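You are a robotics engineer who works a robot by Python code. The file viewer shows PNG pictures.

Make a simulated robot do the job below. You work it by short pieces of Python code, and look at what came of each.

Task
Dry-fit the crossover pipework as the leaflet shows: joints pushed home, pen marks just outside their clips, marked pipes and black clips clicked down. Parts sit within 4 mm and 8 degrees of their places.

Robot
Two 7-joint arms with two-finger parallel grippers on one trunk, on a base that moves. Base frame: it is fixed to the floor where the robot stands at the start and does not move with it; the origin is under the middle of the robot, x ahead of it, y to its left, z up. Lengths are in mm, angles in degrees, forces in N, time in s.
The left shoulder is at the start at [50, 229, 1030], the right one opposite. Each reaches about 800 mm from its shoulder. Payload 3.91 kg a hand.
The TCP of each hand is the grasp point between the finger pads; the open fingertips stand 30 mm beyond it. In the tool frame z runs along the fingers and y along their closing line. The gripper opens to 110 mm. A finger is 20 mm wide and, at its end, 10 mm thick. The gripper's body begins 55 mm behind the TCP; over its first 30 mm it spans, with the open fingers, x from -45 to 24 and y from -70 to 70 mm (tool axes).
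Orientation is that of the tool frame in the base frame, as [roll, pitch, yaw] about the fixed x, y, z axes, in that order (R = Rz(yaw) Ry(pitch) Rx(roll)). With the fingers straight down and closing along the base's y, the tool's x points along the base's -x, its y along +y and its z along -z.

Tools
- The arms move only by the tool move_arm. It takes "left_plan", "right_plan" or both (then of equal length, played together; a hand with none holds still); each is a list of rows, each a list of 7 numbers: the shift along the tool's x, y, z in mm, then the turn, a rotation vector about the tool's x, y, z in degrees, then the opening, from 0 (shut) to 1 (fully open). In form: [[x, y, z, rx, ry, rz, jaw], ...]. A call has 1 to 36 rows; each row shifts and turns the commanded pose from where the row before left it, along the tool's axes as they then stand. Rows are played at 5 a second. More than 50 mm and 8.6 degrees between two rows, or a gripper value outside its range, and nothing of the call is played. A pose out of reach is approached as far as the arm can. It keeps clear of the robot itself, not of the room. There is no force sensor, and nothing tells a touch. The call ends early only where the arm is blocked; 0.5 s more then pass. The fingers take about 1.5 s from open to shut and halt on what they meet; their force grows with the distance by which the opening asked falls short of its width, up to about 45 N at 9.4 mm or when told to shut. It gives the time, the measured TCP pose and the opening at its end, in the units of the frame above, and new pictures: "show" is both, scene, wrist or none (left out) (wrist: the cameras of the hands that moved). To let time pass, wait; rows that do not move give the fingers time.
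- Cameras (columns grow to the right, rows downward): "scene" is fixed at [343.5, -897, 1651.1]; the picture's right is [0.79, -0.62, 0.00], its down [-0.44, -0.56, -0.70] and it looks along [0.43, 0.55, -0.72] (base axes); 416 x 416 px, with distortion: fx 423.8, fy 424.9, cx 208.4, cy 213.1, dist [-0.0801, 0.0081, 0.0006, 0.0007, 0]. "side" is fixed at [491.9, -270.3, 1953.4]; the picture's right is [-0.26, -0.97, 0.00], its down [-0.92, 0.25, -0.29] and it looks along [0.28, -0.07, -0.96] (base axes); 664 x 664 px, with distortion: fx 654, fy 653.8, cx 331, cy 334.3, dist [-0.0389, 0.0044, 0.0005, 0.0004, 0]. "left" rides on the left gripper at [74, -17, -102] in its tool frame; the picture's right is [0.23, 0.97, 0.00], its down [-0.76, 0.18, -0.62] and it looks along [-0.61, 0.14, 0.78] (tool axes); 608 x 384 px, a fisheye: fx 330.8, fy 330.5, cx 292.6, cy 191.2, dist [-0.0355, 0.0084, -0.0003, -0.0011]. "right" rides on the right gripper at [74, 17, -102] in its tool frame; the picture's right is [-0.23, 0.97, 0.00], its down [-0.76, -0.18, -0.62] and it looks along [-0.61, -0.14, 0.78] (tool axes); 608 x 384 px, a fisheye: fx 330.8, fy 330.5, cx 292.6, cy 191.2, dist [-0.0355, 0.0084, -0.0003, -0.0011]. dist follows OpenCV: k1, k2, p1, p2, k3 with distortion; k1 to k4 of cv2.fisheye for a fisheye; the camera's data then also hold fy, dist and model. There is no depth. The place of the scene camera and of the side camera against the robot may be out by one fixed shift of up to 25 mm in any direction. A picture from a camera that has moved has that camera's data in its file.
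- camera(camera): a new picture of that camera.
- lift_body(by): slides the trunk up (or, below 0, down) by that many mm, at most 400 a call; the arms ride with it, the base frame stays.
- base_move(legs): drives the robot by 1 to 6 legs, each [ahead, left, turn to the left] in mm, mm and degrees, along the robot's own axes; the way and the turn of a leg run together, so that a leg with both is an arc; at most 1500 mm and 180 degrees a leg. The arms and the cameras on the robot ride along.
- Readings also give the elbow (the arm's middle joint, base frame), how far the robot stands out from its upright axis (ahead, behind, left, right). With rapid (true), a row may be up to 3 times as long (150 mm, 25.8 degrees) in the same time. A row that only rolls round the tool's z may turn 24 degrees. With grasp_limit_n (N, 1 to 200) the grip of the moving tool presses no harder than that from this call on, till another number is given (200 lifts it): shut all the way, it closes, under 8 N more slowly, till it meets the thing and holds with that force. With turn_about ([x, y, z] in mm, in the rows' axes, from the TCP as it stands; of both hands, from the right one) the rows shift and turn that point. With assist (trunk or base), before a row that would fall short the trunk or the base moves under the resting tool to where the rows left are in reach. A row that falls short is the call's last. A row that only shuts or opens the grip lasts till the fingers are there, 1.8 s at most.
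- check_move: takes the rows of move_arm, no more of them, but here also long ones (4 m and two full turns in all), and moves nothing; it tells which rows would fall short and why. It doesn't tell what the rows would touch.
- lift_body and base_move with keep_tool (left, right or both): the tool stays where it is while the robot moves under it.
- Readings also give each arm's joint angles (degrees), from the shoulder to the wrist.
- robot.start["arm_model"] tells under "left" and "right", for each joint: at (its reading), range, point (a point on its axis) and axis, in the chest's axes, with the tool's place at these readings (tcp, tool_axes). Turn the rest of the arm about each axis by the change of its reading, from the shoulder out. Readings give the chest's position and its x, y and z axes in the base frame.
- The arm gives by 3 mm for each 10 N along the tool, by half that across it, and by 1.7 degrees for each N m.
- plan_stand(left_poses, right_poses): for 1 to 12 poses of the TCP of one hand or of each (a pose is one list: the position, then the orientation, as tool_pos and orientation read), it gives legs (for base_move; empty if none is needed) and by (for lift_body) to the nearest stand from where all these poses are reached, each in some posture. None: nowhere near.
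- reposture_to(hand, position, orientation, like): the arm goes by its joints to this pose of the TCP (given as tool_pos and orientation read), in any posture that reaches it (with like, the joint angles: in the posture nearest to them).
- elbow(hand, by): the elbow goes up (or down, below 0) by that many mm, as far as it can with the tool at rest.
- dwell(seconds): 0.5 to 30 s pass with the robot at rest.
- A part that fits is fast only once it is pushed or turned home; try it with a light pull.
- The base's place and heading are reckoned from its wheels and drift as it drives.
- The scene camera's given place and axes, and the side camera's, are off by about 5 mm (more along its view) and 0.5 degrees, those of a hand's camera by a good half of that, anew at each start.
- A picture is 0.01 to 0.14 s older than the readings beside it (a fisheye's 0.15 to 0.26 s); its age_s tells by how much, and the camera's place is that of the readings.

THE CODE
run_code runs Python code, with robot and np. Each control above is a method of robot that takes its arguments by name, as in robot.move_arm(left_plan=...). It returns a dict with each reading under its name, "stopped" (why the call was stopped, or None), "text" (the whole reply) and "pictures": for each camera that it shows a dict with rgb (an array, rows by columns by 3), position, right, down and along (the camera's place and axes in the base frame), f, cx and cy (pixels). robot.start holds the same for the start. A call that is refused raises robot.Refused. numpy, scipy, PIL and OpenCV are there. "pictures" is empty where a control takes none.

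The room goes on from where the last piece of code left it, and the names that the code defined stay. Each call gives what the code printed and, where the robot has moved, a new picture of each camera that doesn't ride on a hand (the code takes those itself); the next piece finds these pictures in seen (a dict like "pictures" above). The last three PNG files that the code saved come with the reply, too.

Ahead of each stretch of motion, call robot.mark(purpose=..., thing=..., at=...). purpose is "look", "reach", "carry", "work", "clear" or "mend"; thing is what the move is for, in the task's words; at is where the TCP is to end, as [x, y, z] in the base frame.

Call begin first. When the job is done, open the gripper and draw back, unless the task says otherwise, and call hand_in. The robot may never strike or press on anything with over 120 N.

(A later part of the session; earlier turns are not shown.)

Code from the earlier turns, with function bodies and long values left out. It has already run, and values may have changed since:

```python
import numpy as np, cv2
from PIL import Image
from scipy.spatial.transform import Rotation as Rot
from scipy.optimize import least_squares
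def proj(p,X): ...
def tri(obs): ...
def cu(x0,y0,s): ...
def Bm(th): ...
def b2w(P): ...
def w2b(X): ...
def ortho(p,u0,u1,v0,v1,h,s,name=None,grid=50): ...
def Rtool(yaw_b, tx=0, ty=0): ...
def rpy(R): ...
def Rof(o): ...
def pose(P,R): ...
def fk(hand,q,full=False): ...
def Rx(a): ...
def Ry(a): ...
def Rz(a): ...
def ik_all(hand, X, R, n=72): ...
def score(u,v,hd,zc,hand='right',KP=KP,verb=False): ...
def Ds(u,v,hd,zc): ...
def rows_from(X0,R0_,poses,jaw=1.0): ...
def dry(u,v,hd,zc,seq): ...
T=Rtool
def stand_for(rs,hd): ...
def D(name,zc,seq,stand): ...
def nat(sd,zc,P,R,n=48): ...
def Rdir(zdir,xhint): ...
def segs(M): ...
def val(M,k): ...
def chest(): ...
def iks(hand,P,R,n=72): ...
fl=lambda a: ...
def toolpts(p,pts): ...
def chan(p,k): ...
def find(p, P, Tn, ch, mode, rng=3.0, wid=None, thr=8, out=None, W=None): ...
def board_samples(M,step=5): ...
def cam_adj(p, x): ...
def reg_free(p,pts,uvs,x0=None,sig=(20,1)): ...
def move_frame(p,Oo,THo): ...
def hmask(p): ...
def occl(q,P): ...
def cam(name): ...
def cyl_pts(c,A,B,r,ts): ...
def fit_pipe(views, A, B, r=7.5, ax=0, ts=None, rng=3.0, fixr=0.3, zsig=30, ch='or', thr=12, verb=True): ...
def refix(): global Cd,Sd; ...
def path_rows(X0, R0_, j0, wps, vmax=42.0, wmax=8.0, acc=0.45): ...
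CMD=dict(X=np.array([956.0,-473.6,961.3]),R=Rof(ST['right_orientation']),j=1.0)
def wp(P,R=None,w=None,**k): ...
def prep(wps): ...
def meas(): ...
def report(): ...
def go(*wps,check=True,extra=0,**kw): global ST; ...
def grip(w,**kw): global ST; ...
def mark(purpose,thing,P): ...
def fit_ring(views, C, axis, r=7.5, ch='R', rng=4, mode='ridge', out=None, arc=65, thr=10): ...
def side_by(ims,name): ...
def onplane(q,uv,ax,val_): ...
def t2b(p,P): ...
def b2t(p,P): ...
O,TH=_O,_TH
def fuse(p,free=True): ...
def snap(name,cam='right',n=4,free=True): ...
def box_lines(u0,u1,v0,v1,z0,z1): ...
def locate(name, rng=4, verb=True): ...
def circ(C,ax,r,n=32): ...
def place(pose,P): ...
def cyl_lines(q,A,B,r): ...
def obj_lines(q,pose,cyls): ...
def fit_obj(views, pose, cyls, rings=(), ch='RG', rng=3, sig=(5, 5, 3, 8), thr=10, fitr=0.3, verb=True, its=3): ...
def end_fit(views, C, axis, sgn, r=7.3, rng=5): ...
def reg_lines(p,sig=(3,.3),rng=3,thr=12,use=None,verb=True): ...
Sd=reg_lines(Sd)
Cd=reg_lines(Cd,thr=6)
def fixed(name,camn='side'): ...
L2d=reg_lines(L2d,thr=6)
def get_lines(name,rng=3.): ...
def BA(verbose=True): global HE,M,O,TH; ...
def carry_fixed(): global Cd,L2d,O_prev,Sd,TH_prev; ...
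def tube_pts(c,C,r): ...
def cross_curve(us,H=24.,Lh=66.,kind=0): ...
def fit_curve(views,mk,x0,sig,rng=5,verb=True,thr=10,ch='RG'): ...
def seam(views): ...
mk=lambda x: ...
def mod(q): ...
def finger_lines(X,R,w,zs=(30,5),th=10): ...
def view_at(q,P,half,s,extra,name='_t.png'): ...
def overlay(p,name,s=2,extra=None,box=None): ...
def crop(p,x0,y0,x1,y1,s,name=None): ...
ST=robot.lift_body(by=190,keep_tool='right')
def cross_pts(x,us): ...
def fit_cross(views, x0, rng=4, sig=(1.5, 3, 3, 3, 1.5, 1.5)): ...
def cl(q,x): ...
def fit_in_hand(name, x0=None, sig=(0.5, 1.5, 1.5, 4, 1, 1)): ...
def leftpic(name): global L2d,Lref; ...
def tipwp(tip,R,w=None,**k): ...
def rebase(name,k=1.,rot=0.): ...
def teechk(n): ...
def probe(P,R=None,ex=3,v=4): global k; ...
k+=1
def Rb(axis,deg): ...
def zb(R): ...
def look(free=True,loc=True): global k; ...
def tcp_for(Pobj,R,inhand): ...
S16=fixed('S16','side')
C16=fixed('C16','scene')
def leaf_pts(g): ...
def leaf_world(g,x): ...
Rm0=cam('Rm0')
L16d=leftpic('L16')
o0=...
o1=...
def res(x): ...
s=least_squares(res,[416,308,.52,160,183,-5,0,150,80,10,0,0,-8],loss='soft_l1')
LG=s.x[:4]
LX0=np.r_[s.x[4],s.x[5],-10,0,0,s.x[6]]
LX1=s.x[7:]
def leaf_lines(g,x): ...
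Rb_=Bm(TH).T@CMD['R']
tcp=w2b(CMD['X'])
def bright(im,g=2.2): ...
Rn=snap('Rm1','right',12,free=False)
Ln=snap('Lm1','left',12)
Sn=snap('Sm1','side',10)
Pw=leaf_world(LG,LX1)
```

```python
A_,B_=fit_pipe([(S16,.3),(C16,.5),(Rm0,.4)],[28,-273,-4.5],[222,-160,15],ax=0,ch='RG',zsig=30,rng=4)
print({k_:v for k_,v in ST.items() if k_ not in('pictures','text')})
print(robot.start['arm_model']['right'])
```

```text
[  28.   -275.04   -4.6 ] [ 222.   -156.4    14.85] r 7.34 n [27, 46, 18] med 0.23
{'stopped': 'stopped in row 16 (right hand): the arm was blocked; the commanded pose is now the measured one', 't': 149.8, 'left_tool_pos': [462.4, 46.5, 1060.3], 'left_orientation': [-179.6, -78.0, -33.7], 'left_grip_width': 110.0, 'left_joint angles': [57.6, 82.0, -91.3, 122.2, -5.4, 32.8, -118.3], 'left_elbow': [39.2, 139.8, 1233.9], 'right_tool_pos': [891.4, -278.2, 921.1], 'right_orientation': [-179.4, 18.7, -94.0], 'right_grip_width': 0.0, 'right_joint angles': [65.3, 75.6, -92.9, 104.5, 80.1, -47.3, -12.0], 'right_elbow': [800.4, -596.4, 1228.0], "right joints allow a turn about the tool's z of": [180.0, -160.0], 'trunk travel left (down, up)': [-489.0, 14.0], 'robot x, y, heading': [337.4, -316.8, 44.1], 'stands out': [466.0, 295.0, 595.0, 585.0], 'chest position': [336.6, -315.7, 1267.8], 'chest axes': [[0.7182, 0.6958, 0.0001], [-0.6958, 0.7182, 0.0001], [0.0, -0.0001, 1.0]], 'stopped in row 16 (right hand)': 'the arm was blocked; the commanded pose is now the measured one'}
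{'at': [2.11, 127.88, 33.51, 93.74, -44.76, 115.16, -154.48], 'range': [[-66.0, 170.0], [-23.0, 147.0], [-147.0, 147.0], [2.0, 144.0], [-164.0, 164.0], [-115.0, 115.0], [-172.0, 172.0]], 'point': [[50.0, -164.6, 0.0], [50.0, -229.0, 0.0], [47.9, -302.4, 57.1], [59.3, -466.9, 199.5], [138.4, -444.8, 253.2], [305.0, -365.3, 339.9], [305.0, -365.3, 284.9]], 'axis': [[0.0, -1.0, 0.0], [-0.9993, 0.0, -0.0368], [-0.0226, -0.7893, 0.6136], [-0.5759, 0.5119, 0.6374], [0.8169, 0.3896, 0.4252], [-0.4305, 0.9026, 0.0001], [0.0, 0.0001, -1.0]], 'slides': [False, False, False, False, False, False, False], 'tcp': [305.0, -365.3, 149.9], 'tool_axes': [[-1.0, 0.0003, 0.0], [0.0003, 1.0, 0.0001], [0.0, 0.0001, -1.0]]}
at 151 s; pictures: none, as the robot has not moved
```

```python
def leaf_grip(x,s,phi,depth=18.):
    # pinch on the right edge, s up the panel; returns TCP (board), R (world). depth: how far the fingertip's centre is inside the edge
    al=LG[2]; Rl=Rot.from_rotvec(np.radians(x[3:])).as_matrix()
    up=np.array([np.sin(al),0,np.cos(al)]); n=np.array([-np.cos(al),0,np.sin(al)]); ph=np.radians(phi)
    z=-np.cos(ph)*up+np.sin(ph)*np.array([0,1.,0]); y=n; xx=np.cross(y,z)
    tip=np.array([0,-LG[0]/2+depth,0])+s*up-1.5*n
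    return Rl@(tip-30*z)+x[:3], Bm(TH)@Rl@np.stack([xx,y,z],1)
def iks2(P,R,dz=0,hand='right'):
    C,Rc=chest(); C=C+[0,0,dz]; return ik_all(hand,Rc.T@(b2w(P)-C),Rc.T@R,72)
qn=np.array(ST['right_joint angles'])
LXT=LX0+[3,6,0,0,0,0]
for dz in (0,-80,-160,-240):
  for s_ in (50,80,110):
    for phi in (40,55,70):
        o=[]
        for x in (LX1,LXT):
            P,R=leaf_grip(x,s_,phi); sol=[a for a in iks2(P,R,dz) if a[2]>5 and a[0][5]<0]
            if sol:
                b=min(sol,key=lambda a:np.abs(a[0]-qn).sum()); o.append((len(sol),b[0].round().astype(int).tolist()))
            else: o.append(None)
        if o[1]: print(dz,s_,phi,P.round(),o)
```

```text
-80 50 40 [ 227. -209.   53.] [(30, [73, 76, -91, 86, 132, -60, -36]), (26, [66, 56, -89, 29, 143, -92, -79])]
-80 50 55 [ 224. -214.   48.] [(35, [64, 82, -88, 91, 148, -45, -51]), (22, [57, 58, -81, 30, 155, -90, -84])]
-80 50 70 [ 221. -218.   42.] [(37, [-11, 62, 3, 95, 126, -49, -45]), (23, [42, 57, -59, 28, 158, -91, -87])]
-80 80 40 [ 241. -209.   79.] [(29, [70, 75, -82, 83, 130, -66, -34]), (24, [68, 52, -80, 21, 134, -99, -79])]
-80 80 55 [ 239. -214.   74.] [(35, [58, 82, -76, 89, 144, -50, -46]), (21, [63, 57, -85, 24, 156, -94, -83])]
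-80 80 70 [ 235. -218.   68.] [(38, [-8, 68, -1, 94, 132, -48, -45]), (23, [48, 57, -63, 26, 159, -93, -85])]
-80 110 70 [ 250. -218.   94.] [(36, [-2, 74, -8, 92, 139, -47, -47]), (22, [53, 56, -62, 21, 155, -97, -82])]
-160 50 40 [ 227. -209.   53.] [(29, [73, 79, -76, 90, 128, -70, -25]), (19, [73, 64, -83, 43, 137, -94, -68])]
-160 50 55 [ 224. -214.   48.] [(33, [49, 86, -59, 97, 138, -53, -35]), (17, [65, 69, -81, 47, 153, -88, -73])]
-160 50 70 [ 221. -218.   42.] [(36, [-11, 61, 16, 102, 117, -57, -28]), (15, [38, 69, -47, 49, 155, -85, -75])]
-160 80 40 [ 241. -209.   79.] [(27, [71, 76, -69, 86, 126, -76, -24]), (16, [76, 61, -80, 36, 133, -100, -67])]
-160 80 55 [ 239. -214.   74.] [(34, [86, 85, -93, 94, 141, -56, -35]), (17, [69, 67, -79, 41, 149, -92, -71])]
-160 80 70 [ 235. -218.   68.] [(37, [97, 91, -112, 100, 158, -41, -53]), (15, [47, 69, -55, 46, 157, -87, -73])]
-160 110 40 [ 256. -209.  105.] [(27, [83, 75, -78, 81, 128, -79, -24]), (10, [83, 56, -85, 25, 133, -106, -70])]
-160 110 55 [ 253. -214.  100.] [(31, [75, 84, -77, 90, 138, -61, -31]), (13, [70, 63, -69, 34, 141, -98, -68])]
-160 110 70 [ 250. -218.   94.] [(35, [0, 66, 12, 97, 120, -61, -25]), (15, [57, 68, -63, 41, 158, -90, -71])]
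-240 50 40 [ 227. -209.   53.] [(26, [75, 78, -65, 90, 125, -81, -16]), (19, [86, 67, -87, 48, 136, -99, -60])]
-240 50 55 [ 224. -214.   48.] [(29, [115, 88, -114, 98, 138, -60, -26]), (22, [72, 74, -75, 53, 147, -91, -62])]
-240 50 70 [ 221. -218.   42.] [(36, [76, 95, -83, 106, 152, -42, -40]), (24, [46, 77, -52, 59, 158, -83, -67])]
-240 80 40 [ 241. -209.   79.] [(26, [89, 76, -76, 84, 127, -84, -17]), (11, [88, 63, -83, 39, 133, -105, -60])]
-240 80 55 [ 239. -214.   74.] [(31, [86, 85, -79, 94, 136, -65, -23]), (19, [76, 70, -74, 47, 144, -96, -60])]
-240 80 70 [ 235. -218.   68.] [(35, [97, 93, -97, 102, 147, -47, -34]), (22, [53, 75, -53, 54, 155, -87, -63])]
-240 110 40 [ 256. -209.  105.] [(24, [98, 73, -83, 78, 129, -87, -18]), (4, [98, 56, -101, 26, 141, -110, -65])]
-240 110 55 [ 253. -214.  100.] [(30, [81, 82, -68, 89, 133, -71, -20]), (11, [81, 66, -73, 39, 140, -101, -59])]
-240 110 70 [ 250. -218.   94.] [(35, [33, 92, -31, 98, 149, -50, -33]), (22, [68, 73, -66, 48, 156, -90, -61])]
at 151 s; pictures: none, as the robot has not moved
```

```python
a0,b0=fit_pipe([(Sd,.3),(Cd,.5)],[130,-240,7.5],[300,-240,7.5],ax=0,ch='RG',zsig=1e-4,rng=3)
dP=(B_-A_)/np.linalg.norm(B_-A_); yawP=np.degrees(np.arctan2(dP[1],dP[0])); pitP=np.degrees(np.arcsin(dP[2])); print(yawP,pitP)
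G=A_+90*dP; Rg=T(yawP,0,-pitP-10)
print((Bm(TH).T@Rg).round(2))
Pg=tcp_for(G,Rg,[0,0,23.]); print(G,Pg)
mark('mend','dropped long pipe',Pg)
zt=(Bm(TH).T@Rg)[:,2]
go(wp([108,-166,96],None,4,v=22,b=15),wp(Pg-42*zt,Rg,25),extra=3)
n=look()
print(n)
q=cam(n); side_by([overlay(q,None,1.5,cyl_lines(A_,B_,7.5) if False else [np.linspace(A_,B_,30)]),crop(snap('Lm2','left',4),50,0,450,200,2.2)],'a.png')
```

```text
[ 130.   -239.81    7.5 ] [ 300.   -240.11    7.5 ] r 7.32 n [48, 48] med 0.23
31.44752435396179 4.8890546033167475
[[-0.8 -0.5  0.2]
 [-0.5  0.8  0.1]
 [-0.3  0.  -1. ]]
[ 104.5 -228.3    3.1] [  99.5 -231.3   25.3]
t 153.0 tcp [  88.1 -235.8   62.9] err [-2.2  1.2 -2.9] rot [0.31, 0.41, 0.09] w 25.3 q [ 57  87 -94 112  60 -45  42] chest 1267.8 
true tcp [  89.  -236.5   63.5] - cmd [-1.2  0.5 -2.4] rot [0.29, 0.43, 0.09] n 53 med 0.1
R70
at 153 s; pictures: scene, side, a.png
```

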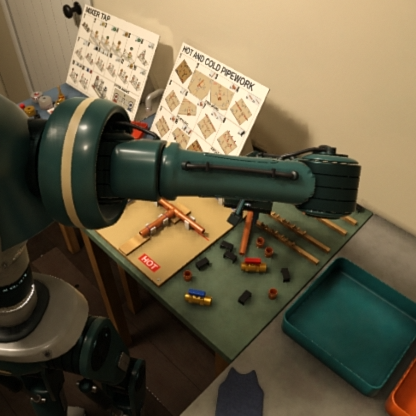

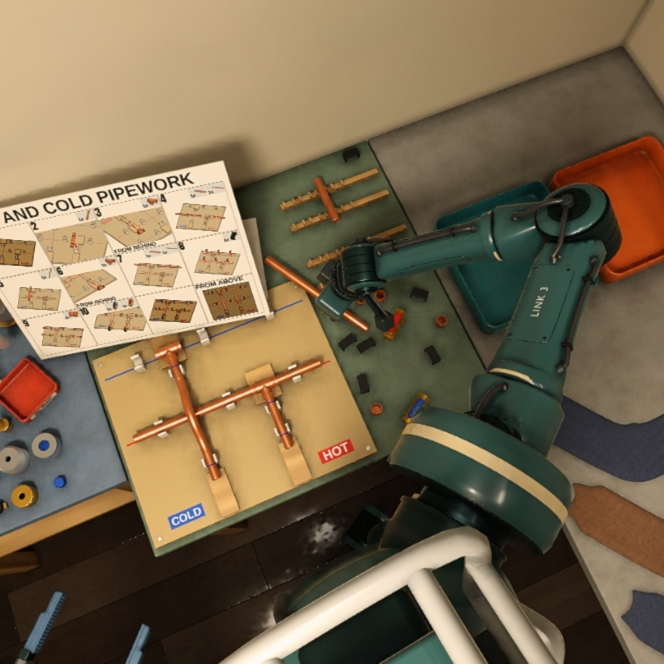

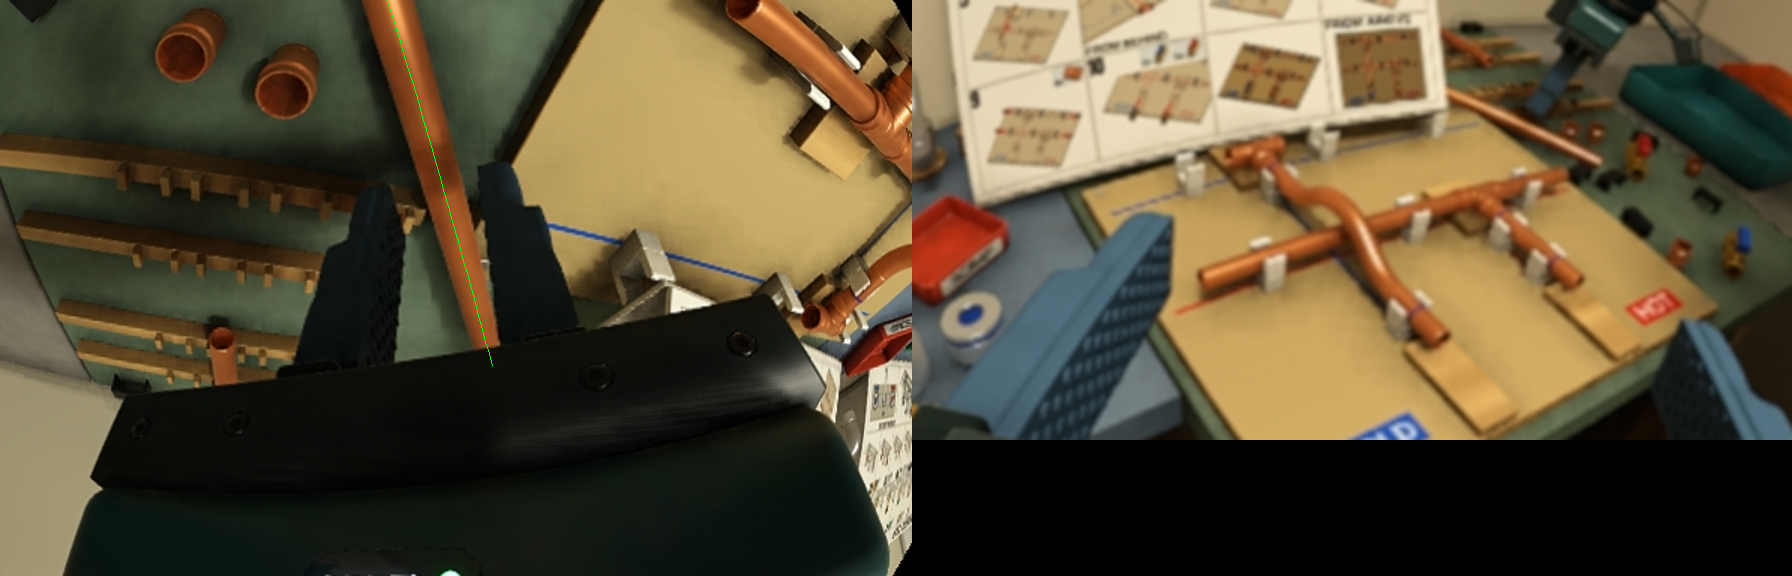

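```python
def resync(d,rot=(0,0,0)):
    CMD['X']=CMD['X']+Bm(TH)@np.array(d,float); CMD['R']=Rot.from_rotvec(np.radians(Bm(TH)@np.array(rot,float))).as_matrix()@CMD['R']
resync([-1.5,.7,-2.5],[.3,.42,.09])
n=look(); q=cam(n); S17=fixed('S17')
A2,B2=fit_pipe([(S17,.3),(C16,.5),(Rm0,.6),(q,.3)],A_,B_,ax=0,ch='RG',zsig=30,rng=3)
side_by([ortho(S17,-30,300,-330,-100,3,2.6),ortho(q,-30,300,-330,-100,3,2.6)],'a.png')
```

```text
true tcp [  89.2 -236.4   63.2] - cmd [ 0.4 -0.2 -0.2] rot [0.02, 0.05, -0.01] n 52 med 0.1
[  28.   -274.73   -3.91] [ 222.   -156.28   15.47] r 7.28 n [37, 46, 18, 29] med 0.25
at 153 s; pictures: a.png
```

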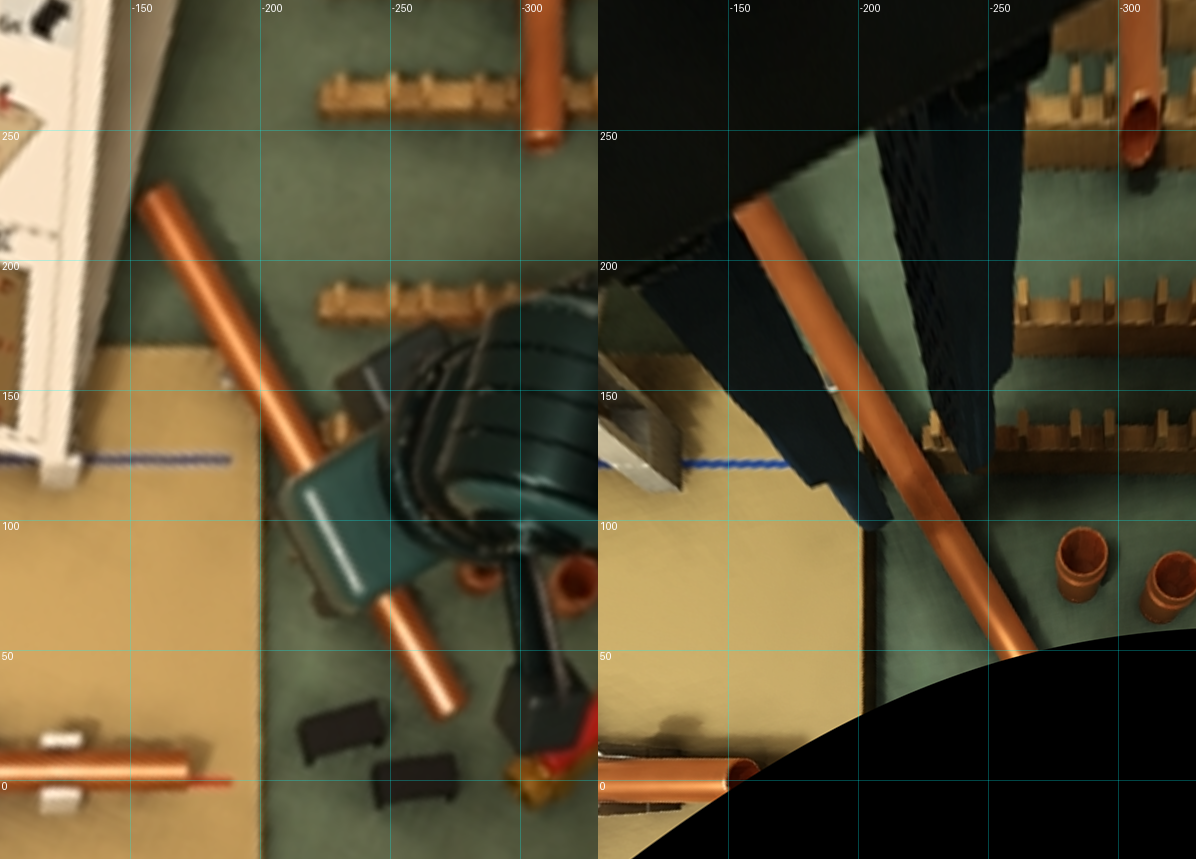

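```python
dP=(B2-A2)/np.linalg.norm(B2-A2); G=A2+89*dP; ih=np.array([0,0,23.]); Pg=tcp_for(G,Rg,ih)
go(wp(Pg,Rg,24,v=25))
grip(0,grasp_limit_n=200)
R1=T(yawP-4,0,-pitP-10); R2=T(10,0,-12); R3=T(0,0,-10)
G3=np.array([156,-240,7.5]); P3=tcp_for(G3,R3,ih)
mark('mend','dropped long pipe, back to the rack',P3)
go(wp(tcp_for(G+[-2,-2,14],R1,ih),R1,v=14,b=5),wp(tcp_for([128,-240,36],R2,ih),R2,v=25,b=12),wp(tcp_for(G3+[0,0,17],R3,ih),R3,v=25),extra=2)
n=look(); q=cam(n); S18=fixed('S18')
a,b=fit_pipe([(S18,.3),(q,.3)],G3+[-85,0,17],G3+[130,0,17],ax=0,ch='RG',zsig=3,rng=4)
side_by([overlay(q,None,1.5,[np.linspace(a,b,30)]),ortho(S18,30,330,-330,-100,24,2)],'a.png')
```

```text
t 154.0 tcp [  99.  -231.2   27.2] err [0.3 0.4 1.4] rot [0.04, 0.13, 0.09] w 25.3 q [ 54  81 -96 106  57 -41  44] chest 1267.8 
t 154.8 tcp [  98.7 -231.3   27.3] err [0.1 0.3 1.5] rot [0.11, -0.18, 0.06] w 13.7 q [ 54  81 -96 106  57 -41  45] chest 1267.8 
t 156.7 tcp [ 152.7 -240.2   49.1] err [ 0.7 -0.2  2. ] rot [0.1, -0.4, -0.17] w 13.7 q [ 62  77 -95  96  68 -54  64] chest 1266.5 
true tcp [ 152.3 -240.3   48.9] - cmd [ 0.3 -0.3  1.8] rot [0.01, -0.46, -0.13] n 40 med 0.04
[  71.   -239.84   25.52] [ 286.   -240.9    25.53] r 7.39 n [22, 15] med 0.36
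at 157 s; pictures: scene, side, a.png
```

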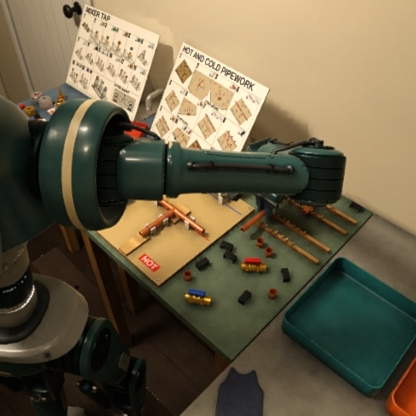

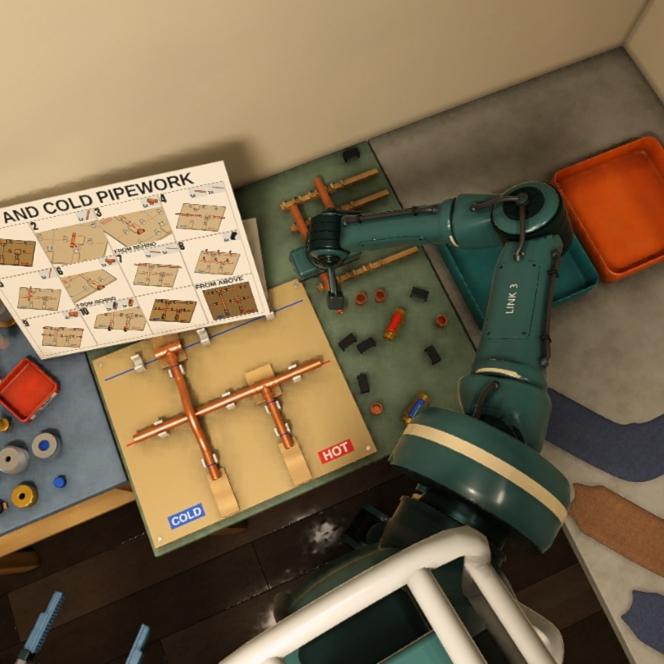

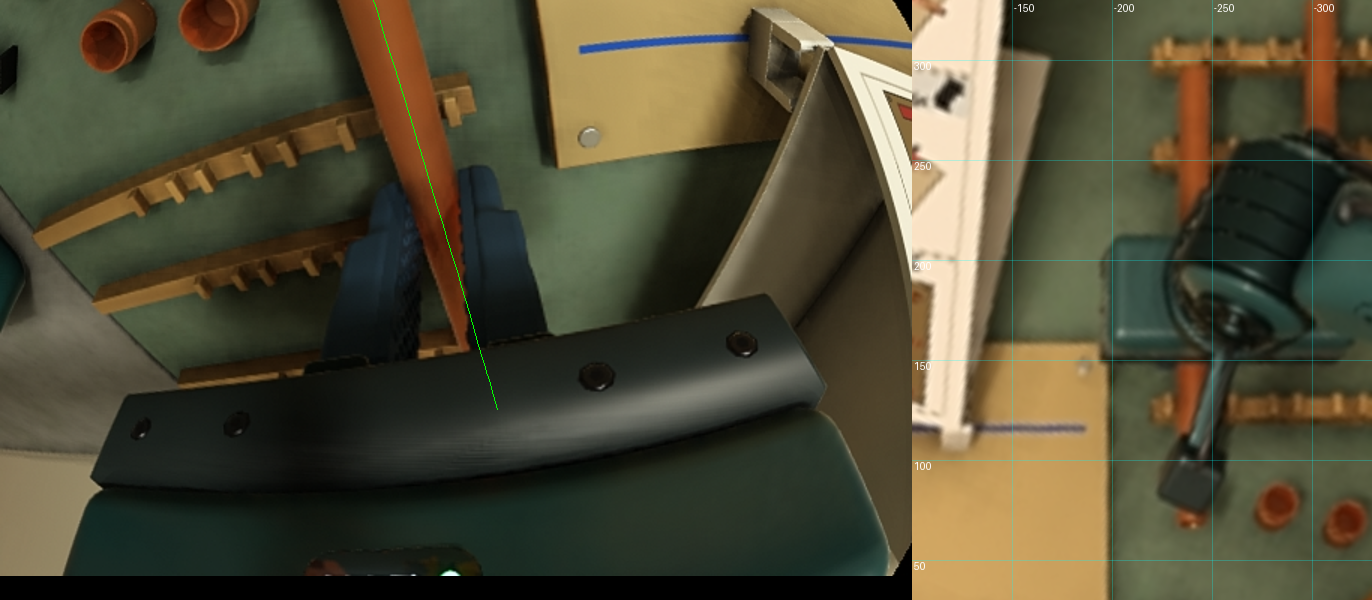

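```python
resync([0.2,0,1.5],[0,-.25,-.1])
# refine leaflet pose with the new pictures
side_by([crop(q,430,0,608,260,4),crop(S18,200,140,300,340,5)],'a.png')
P=w2b(CMD['X'])
go(wp(P+[0,.2,-18],v=12))
grip(27)
S_,PH=90,55
Pp,Rp=leaf_grip(LX1,S_,PH); zt=(Bm(TH).T@Rp)[:,2]; print(Pp,zt)
mark('mend','leaflet',Pp)
P=w2b(CMD['X']); z0=(Bm(TH).T@CMD['R'])[:,2]
go(wp(P-35*z0,v=25,b=12),wp([150,-235,105],Rot.from_rotvec(Rot.from_matrix(Rp@CMD['R'].T).as_rotvec()*.55).as_matrix()@CMD['R'],30,b=25),wp(Pp-50*zt,Rp,32),extra=2)
n=look(); q=cam(n); S19=fixed('S19')
side_by([overlay(q,None,1.6,leaf_lines(LG,LX1)),overlay(S19,None,2,leaf_lines(LG,LX1),(0,100,440,420))],'b.png')
```

```text
t 157.6 tcp [ 153.4 -240.5   30.9] err [ 1.2 -0.7  0.3] rot [0.2, -0.15, -0.05] w 13.7 q [ 60  75 -96  94  68 -51  64] chest 1266.6 
t 158.2 tcp [ 153.1 -239.6   30. ] err [ 0.9  0.2 -0.6] rot [0.1, -0.15, -0.07] w 26.4 q [ 60  75 -96  94  67 -51  65] chest 1266.4 
[ 161.4 -128.3  132. ] [-0.1  0.8 -0.6]
t 161.6 tcp [ 166.5 -168.4  160.8] err [ 0.5  0.3 -0.3] rot [0.11, 0.27, 0.37] w 31.8 q [ 59  81 -85  81 153 -53 -60] chest 1266.5 
true tcp [ 166.4 -168.6  160.9] - cmd [ 0.3  0.  -0.3] rot [0.03, 0.16, 0.19] n 22 med 0.06
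at 162 s; pictures: scene, side, a.png, b.png
```

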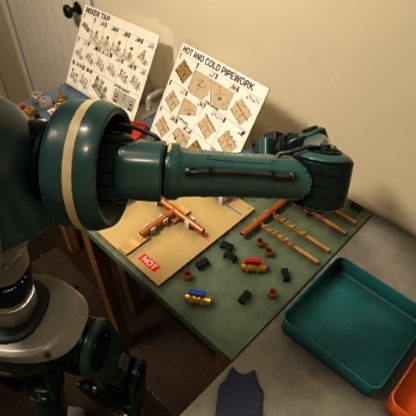

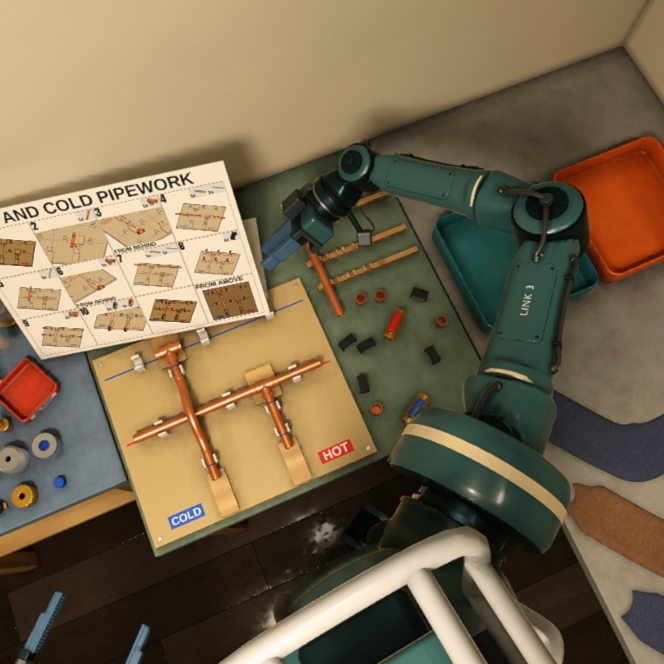

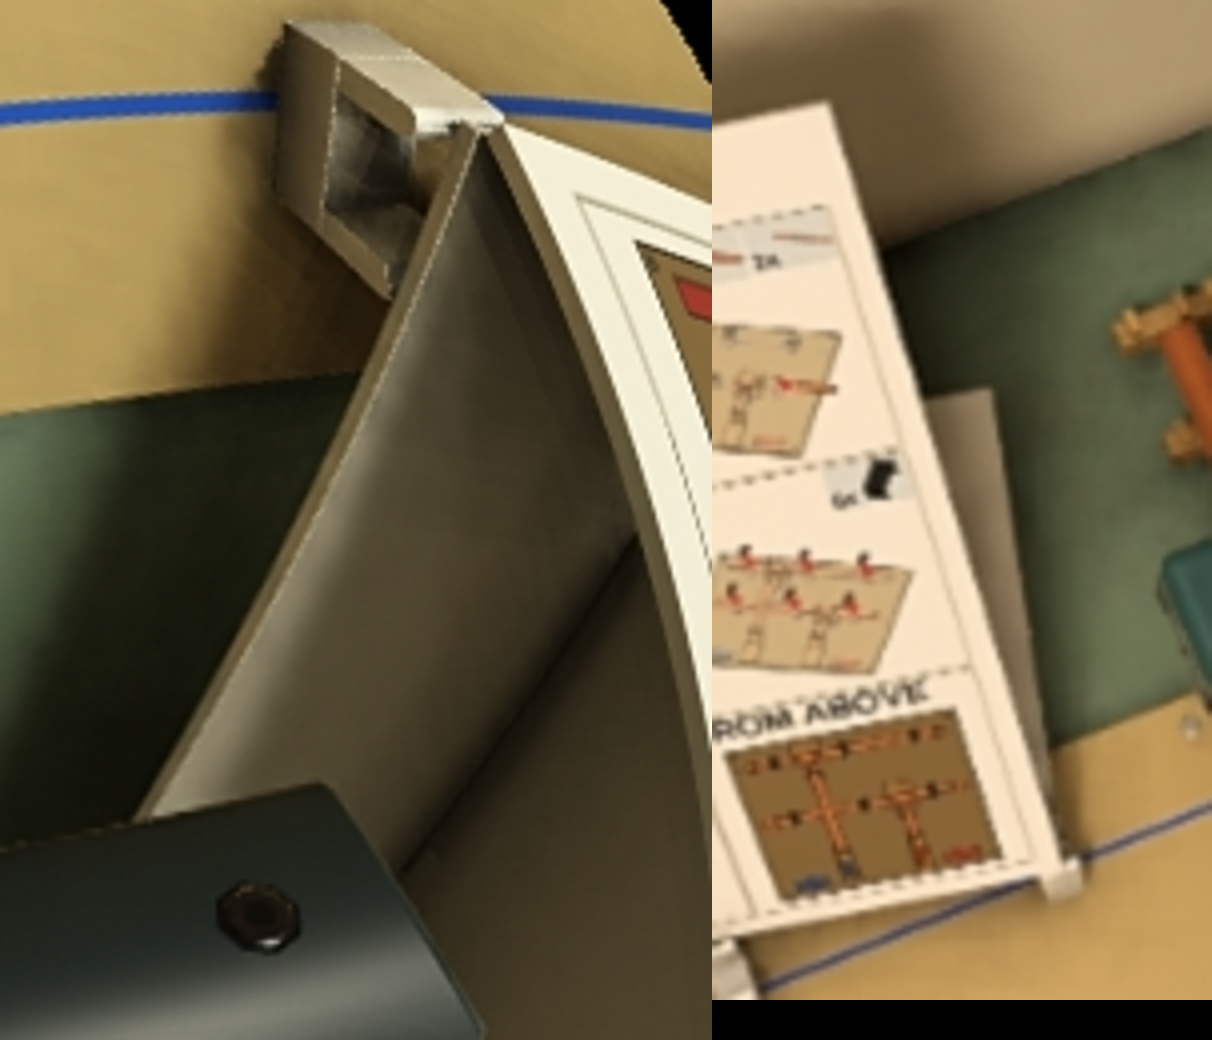

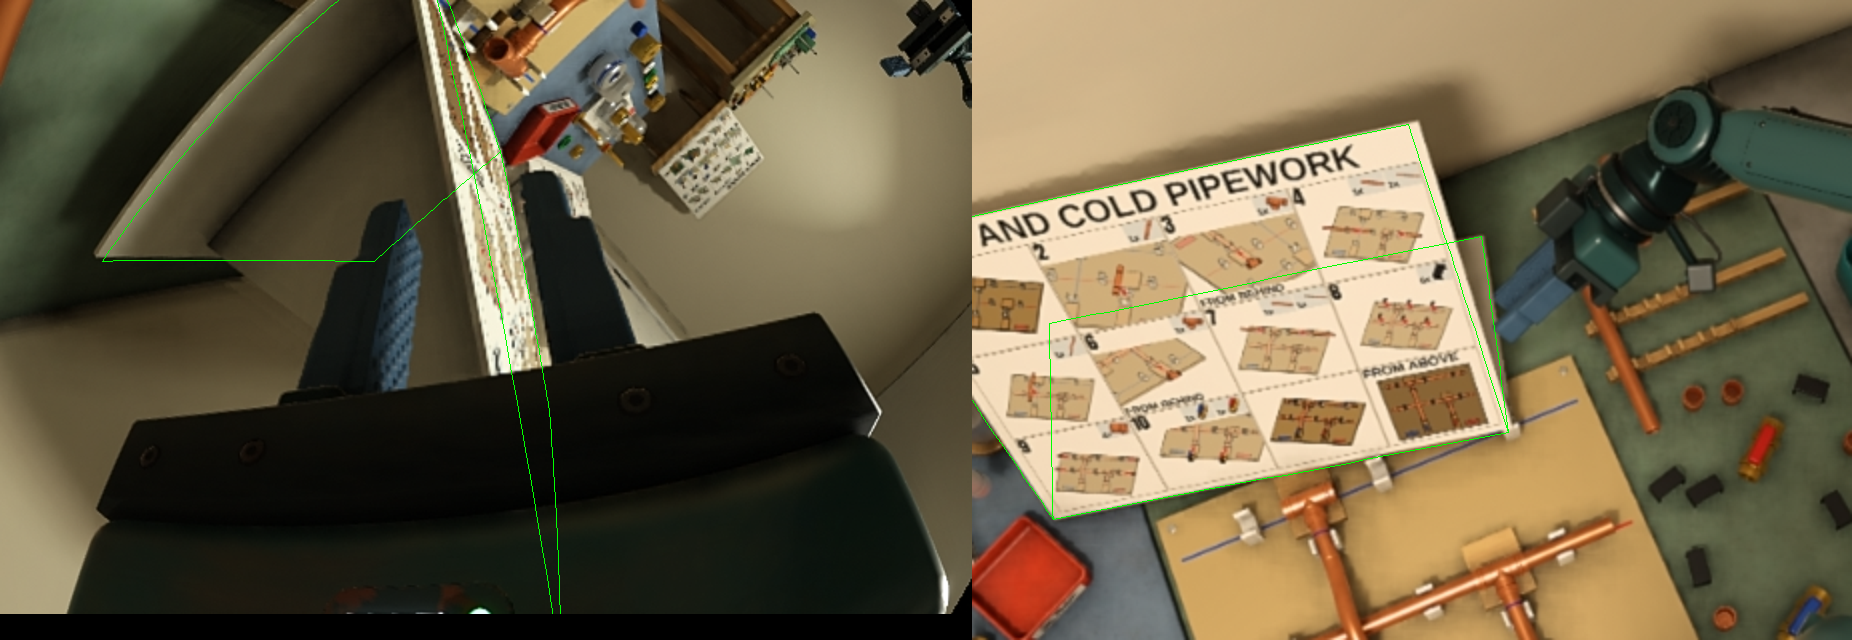

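```python
qa=cam('R%d'%(k-2)); qb=cam('R%d'%(k-1)); C19=fixed('C19','scene')
side_by([crop(qb,230,0,350,240,4),crop(C19,170,30,290,150,6)],'a.png')
o1=[(S19,'TR',(223.1,159.5)),(S19,'KR',(255.5,217.1)),(S19,'BR',(269.7,313.9)),(S19,'BL',(41,359.5)),(qa,'BR',(555.8,30)),(qb,'KR',(59.5,157.6)),(L16d,'BL',(76.8,93))]
e1=[(qa,(607,140)),(qb,(265,3)),(qb,(307,232))]
def res1(x):
    Pw=leaf_world(LG,x); r=[]
    for p,n_,uv in o1: r+=list(proj(p,b2w(Pw[n_]))[0]-uv)
    for p,uv in e1:
        c=proj(p,b2w(np.linspace(Pw['BR'],Pw['TR'],1500))); r.append(np.linalg.norm(c-uv,axis=1).min()*.7)
    return np.array(r)
s=least_squares(res1,LX1,loss='soft_l1',diff_step=1e-3); print(s.x.round(1),s.fun.round(1)); LX2=s.x
for n_,p in leaf_world(LG,LX2).items(): print(n_,p.round(1))
Pp2,Rp2=leaf_grip(LX2,S_,PH); print(Pp2,Pp, np.degrees(Rot.from_matrix(Rp2@Rp.T).as_rotvec()))
side_by([overlay(qb,None,1.6,leaf_lines(LG,LX2)),overlay(C19,None,3,leaf_lines(LG,LX2),(130,20,330,220))],'b.png')
for dz in (-80,-120,-160):
    P,R=leaf_grip(LXT,S_,PH); sol=[a for a in iks2(P,R,dz) if a[0][5]<0]; qn=np.array(ST['right_joint angles']); print(dz,[ (a[0].round().astype(int).tolist(),round(a[2])) for a in sorted(sol,key=lambda a:np.abs(a[0]-qn).sum())[:3]])
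```

```text
[157.5  81.1  17.1  -5.    2.3 -13.5] [-0.9  0.3 -0.5  0.5 -0.   0.7 -0.4  0.4  2.6 -2.2 -0.6  2.2  2.7 -0.8  4.3  0.5  0.3]
BR [ 108.9 -122.2   36.3]
BL [206.1 284.4  -2.1]
TR [ 265.5 -135.2  294.9]
TL [362.7 271.4 256.4]
KR [ 297.  -167.7   30.8]
KL [394.2 238.9  -7.7]
[ 164.1 -133.5  127.8] [ 161.4 -128.3  132. ] [1.1 0.4 0.8]
-80 [([63, 55, -80, 20, 152, -97, -82], 12), ([65, 55, -87, 20, 156, -97, -83], 8), ([62, 54, -74, 20, 147, -98, -81], 17)]
-120 [([68, 62, -84, 32, 153, -94, -76], 11), ([65, 61, -77, 32, 148, -95, -75], 16), ([71, 62, -91, 32, 158, -93, -78], 6)]
-160 [([72, 65, -81, 39, 150, -94, -71], 14), ([76, 66, -89, 39, 154, -93, -72], 10), ([68, 65, -73, 39, 145, -95, -69], 19)]
at 162 s; pictures: a.png, b.png
```

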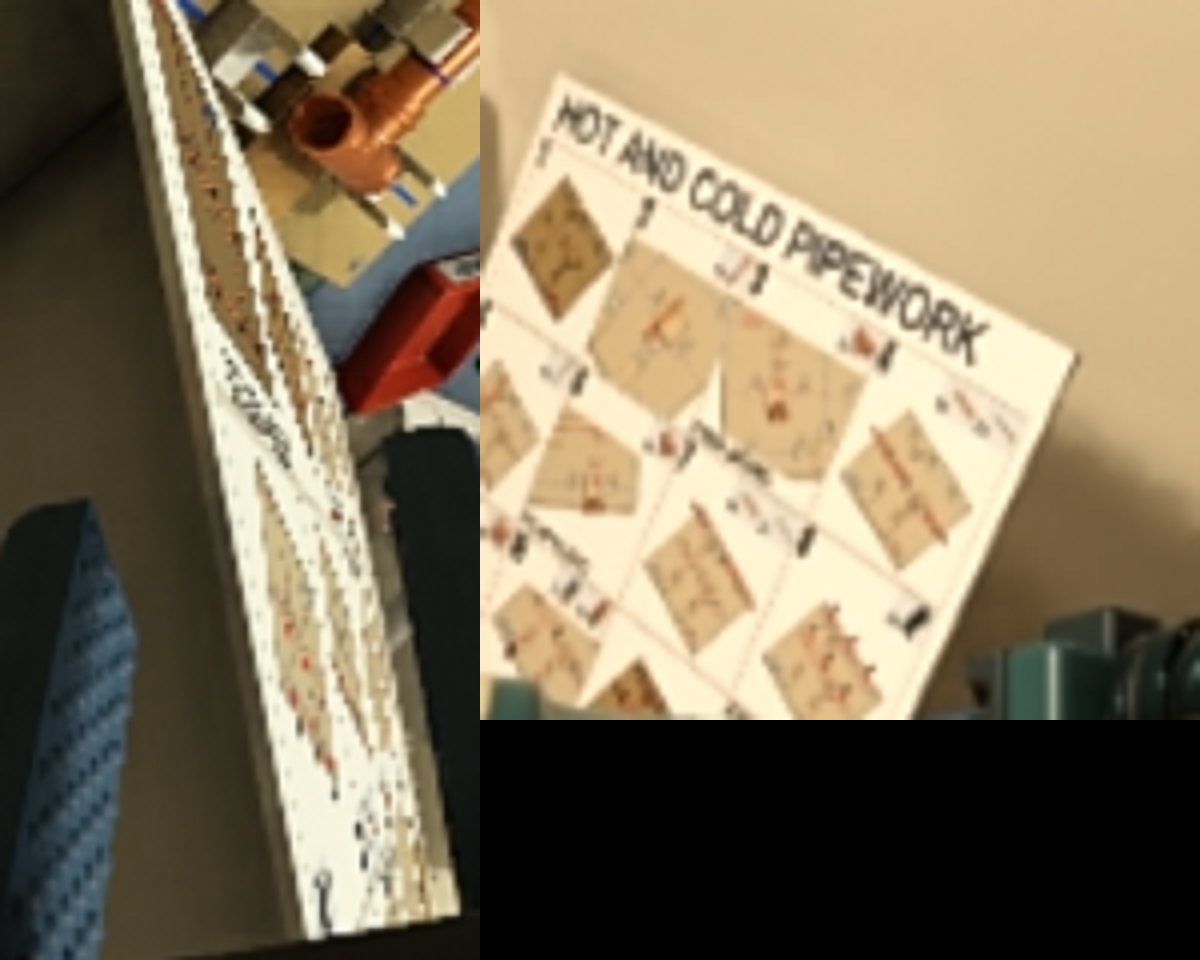

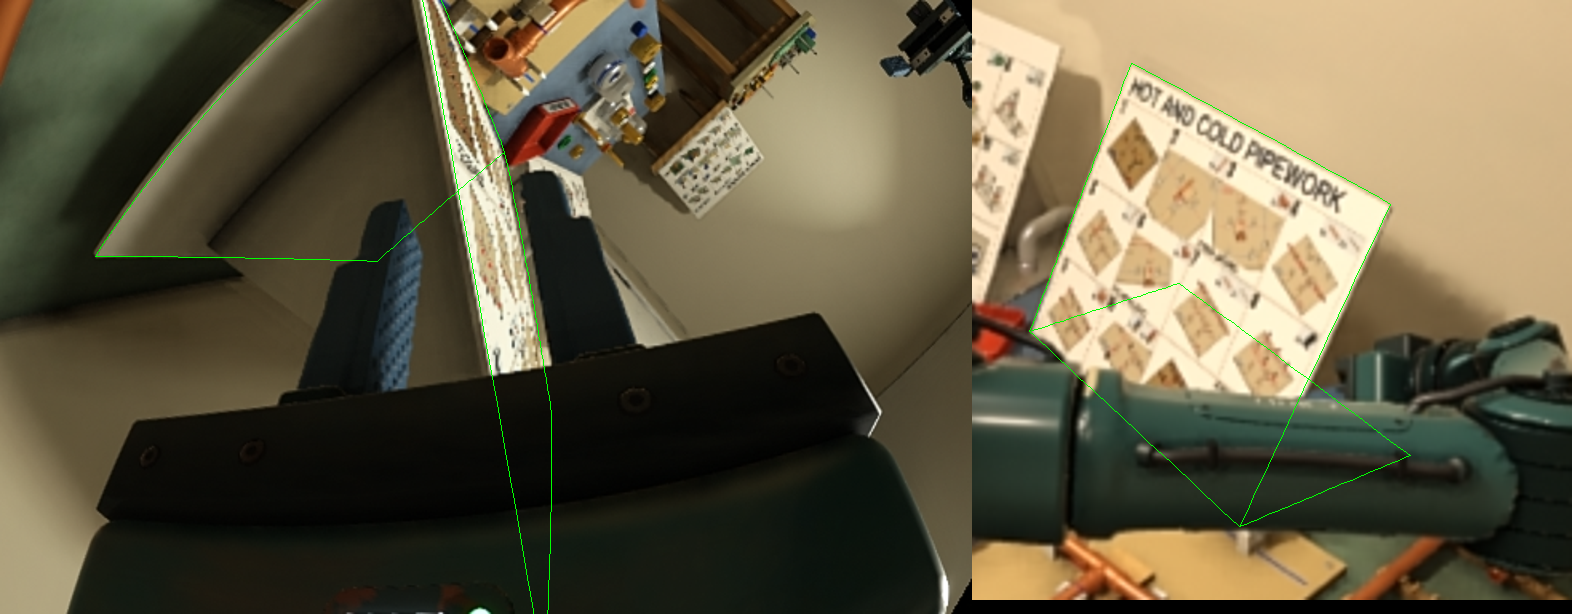

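```python
ST=robot.lift_body(by=-130,keep_tool='right'); report()
n=look()
Pp,Rp=leaf_grip(LX2,S_,PH,depth=21); zt=(Bm(TH).T@Rp)[:,2]
go(wp(Pp-38*zt,Rp,30,v=20,b=5),wp(Pp,Rp,26,v=18),extra=1)
n=look(loc=False); q=cam(n)
overlay(q,'a.png',1.8,leaf_lines(LG,LX2))
```

```text
t 164.1 tcp [ 166.5 -169.8  162.2] err [ 0.4 -1.1  1.1] rot [0.13, 0.15, 0.21] w 31.8 q [ 68  88 -75  89 142 -63 -39] chest 1140.8 
true tcp [ 166.7 -169.   161.1] - cmd [ 0.6 -0.4 -0. ] rot [-0.02, 0.1, 0.13] n 21 med 0.07
t 165.8 tcp [ 163.7 -130.2  127.8] err [-1.1  0.4  0.4] rot [0.25, 0.03, 0.23] w 26.3 q [ 65  83 -76  89 143 -56 -41] chest 1140.8
at 166 s; pictures: scene, side, a.png
```

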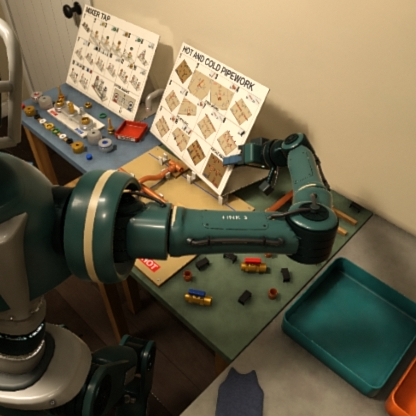

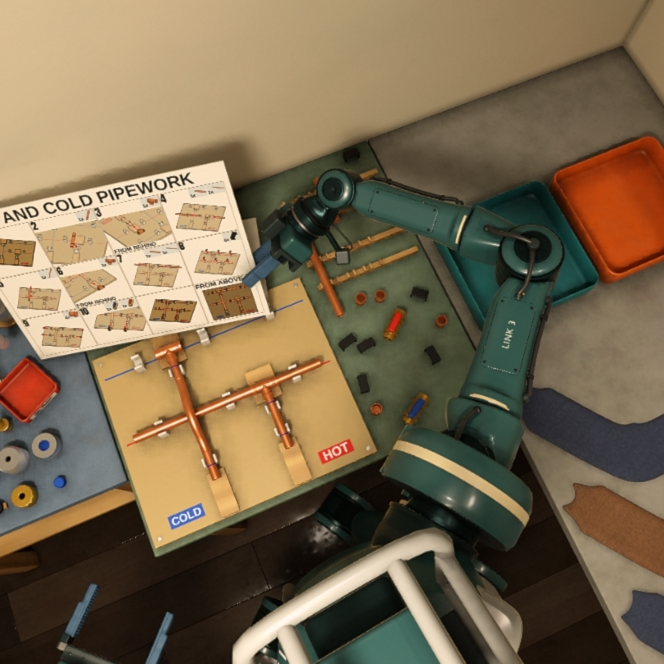

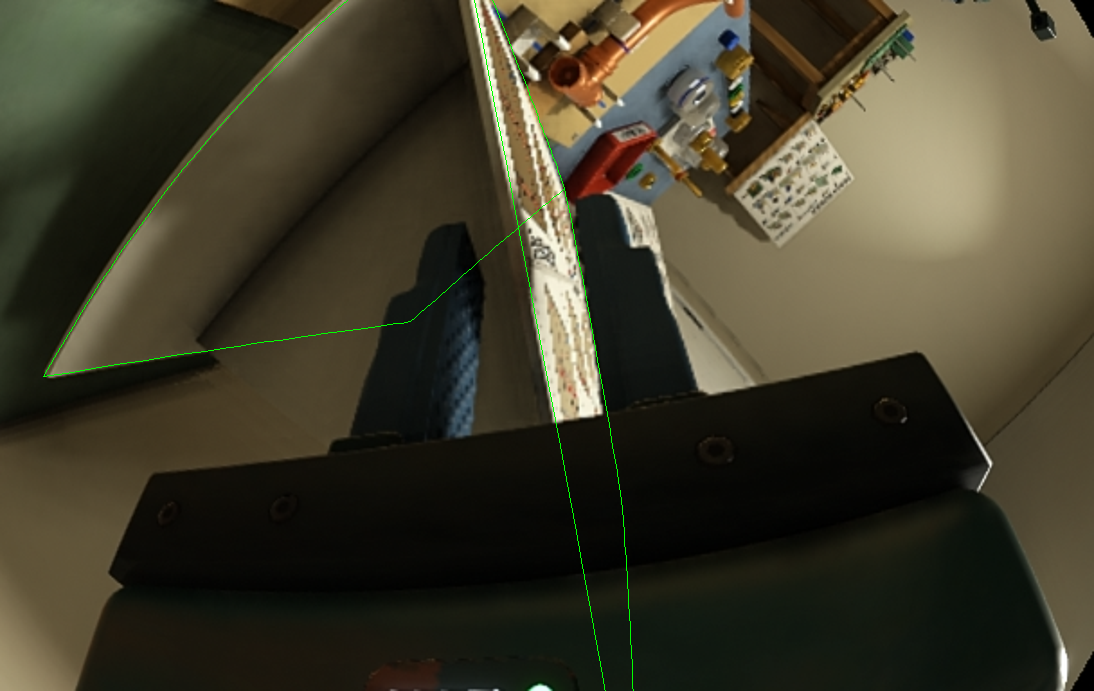

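```python
def leaf_pose(KL,yaw,roll,pitch=0):
    R=Rot.from_euler('xyz',[roll,pitch,yaw],degrees=True); return np.r_[np.array(KL,float)-R.apply([LG[3],LG[0]/2,0]),np.degrees(R.as_rotvec())]
print(Rot.from_rotvec(np.radians(LX2[3:])).as_euler('xyz',degrees=True))
def lw(x,**kw):
    P,R=leaf_grip(x,S_,PH,depth=21); return wp(P,R,0,**kw)
xs=[leaf_pose([390,233,-9],-13.2,-6.6,1),leaf_pose([383,220,-10],-6,-5.5,.3),leaf_pose([380,210,-10],-0.3,-2.6,0)]
for x in xs: print({n_:p.round().tolist() for n_,p in leaf_world(LG,x).items() if n_[0]!='T'})
grip(0,grasp_limit_n=200)
mark('mend','leaflet, back to its place',leaf_grip(LX0,S_,PH,21)[0])
go(lw(xs[0],v=8,b=4),lw(xs[1],v=16,b=15),lw(xs[2],v=16),extra=2)
n=look(loc=False); q=cam(n); S20=fixed('S20'); C20=fixed('C20','scene')
side_by([overlay(S20,None,2,leaf_lines(LG,xs[2]),(0,60,440,500)),overlay(C20,None,3.5,leaf_lines(LG,xs[2]),(100,20,350,270))],'a.png')
```

```text
[ -5.3   1.6 -13.6]
{'BR': [107.0, -129.0, 43.0], 'BL': [202.0, 277.0, -6.0], 'KR': [296.0, -173.0, 39.0], 'KL': [390.0, 233.0, -9.0]}
{'BR': [147.0, -175.0, 31.0], 'BL': [190.0, 240.0, -9.0], 'KR': [340.0, -196.0, 30.0], 'KL': [383.0, 220.0, -10.0]}
{'BR': [184.0, -208.0, 9.0], 'BL': [186.0, 211.0, -10.0], 'KR': [378.0, -209.0, 9.0], 'KL': [380.0, 210.0, -10.0]}
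t 166.6 tcp [ 163.8 -130.3  127.4] err [-1.   0.3 -0. ] rot [0.14, -0.07, 0.1] w 2.7 q [ 65  83 -76  89 143 -56 -41] chest 1140.8 
t 169.2 tcp [ 237.5 -208.8  101.4] err [-0.3 -0.9 -0.5] rot [0.57, 0.26, -0.11] w 2.5 q [ 69  67 -80  44 148 -90 -68] chest 1138.2
at 169 s; pictures: scene, side, a.png
```

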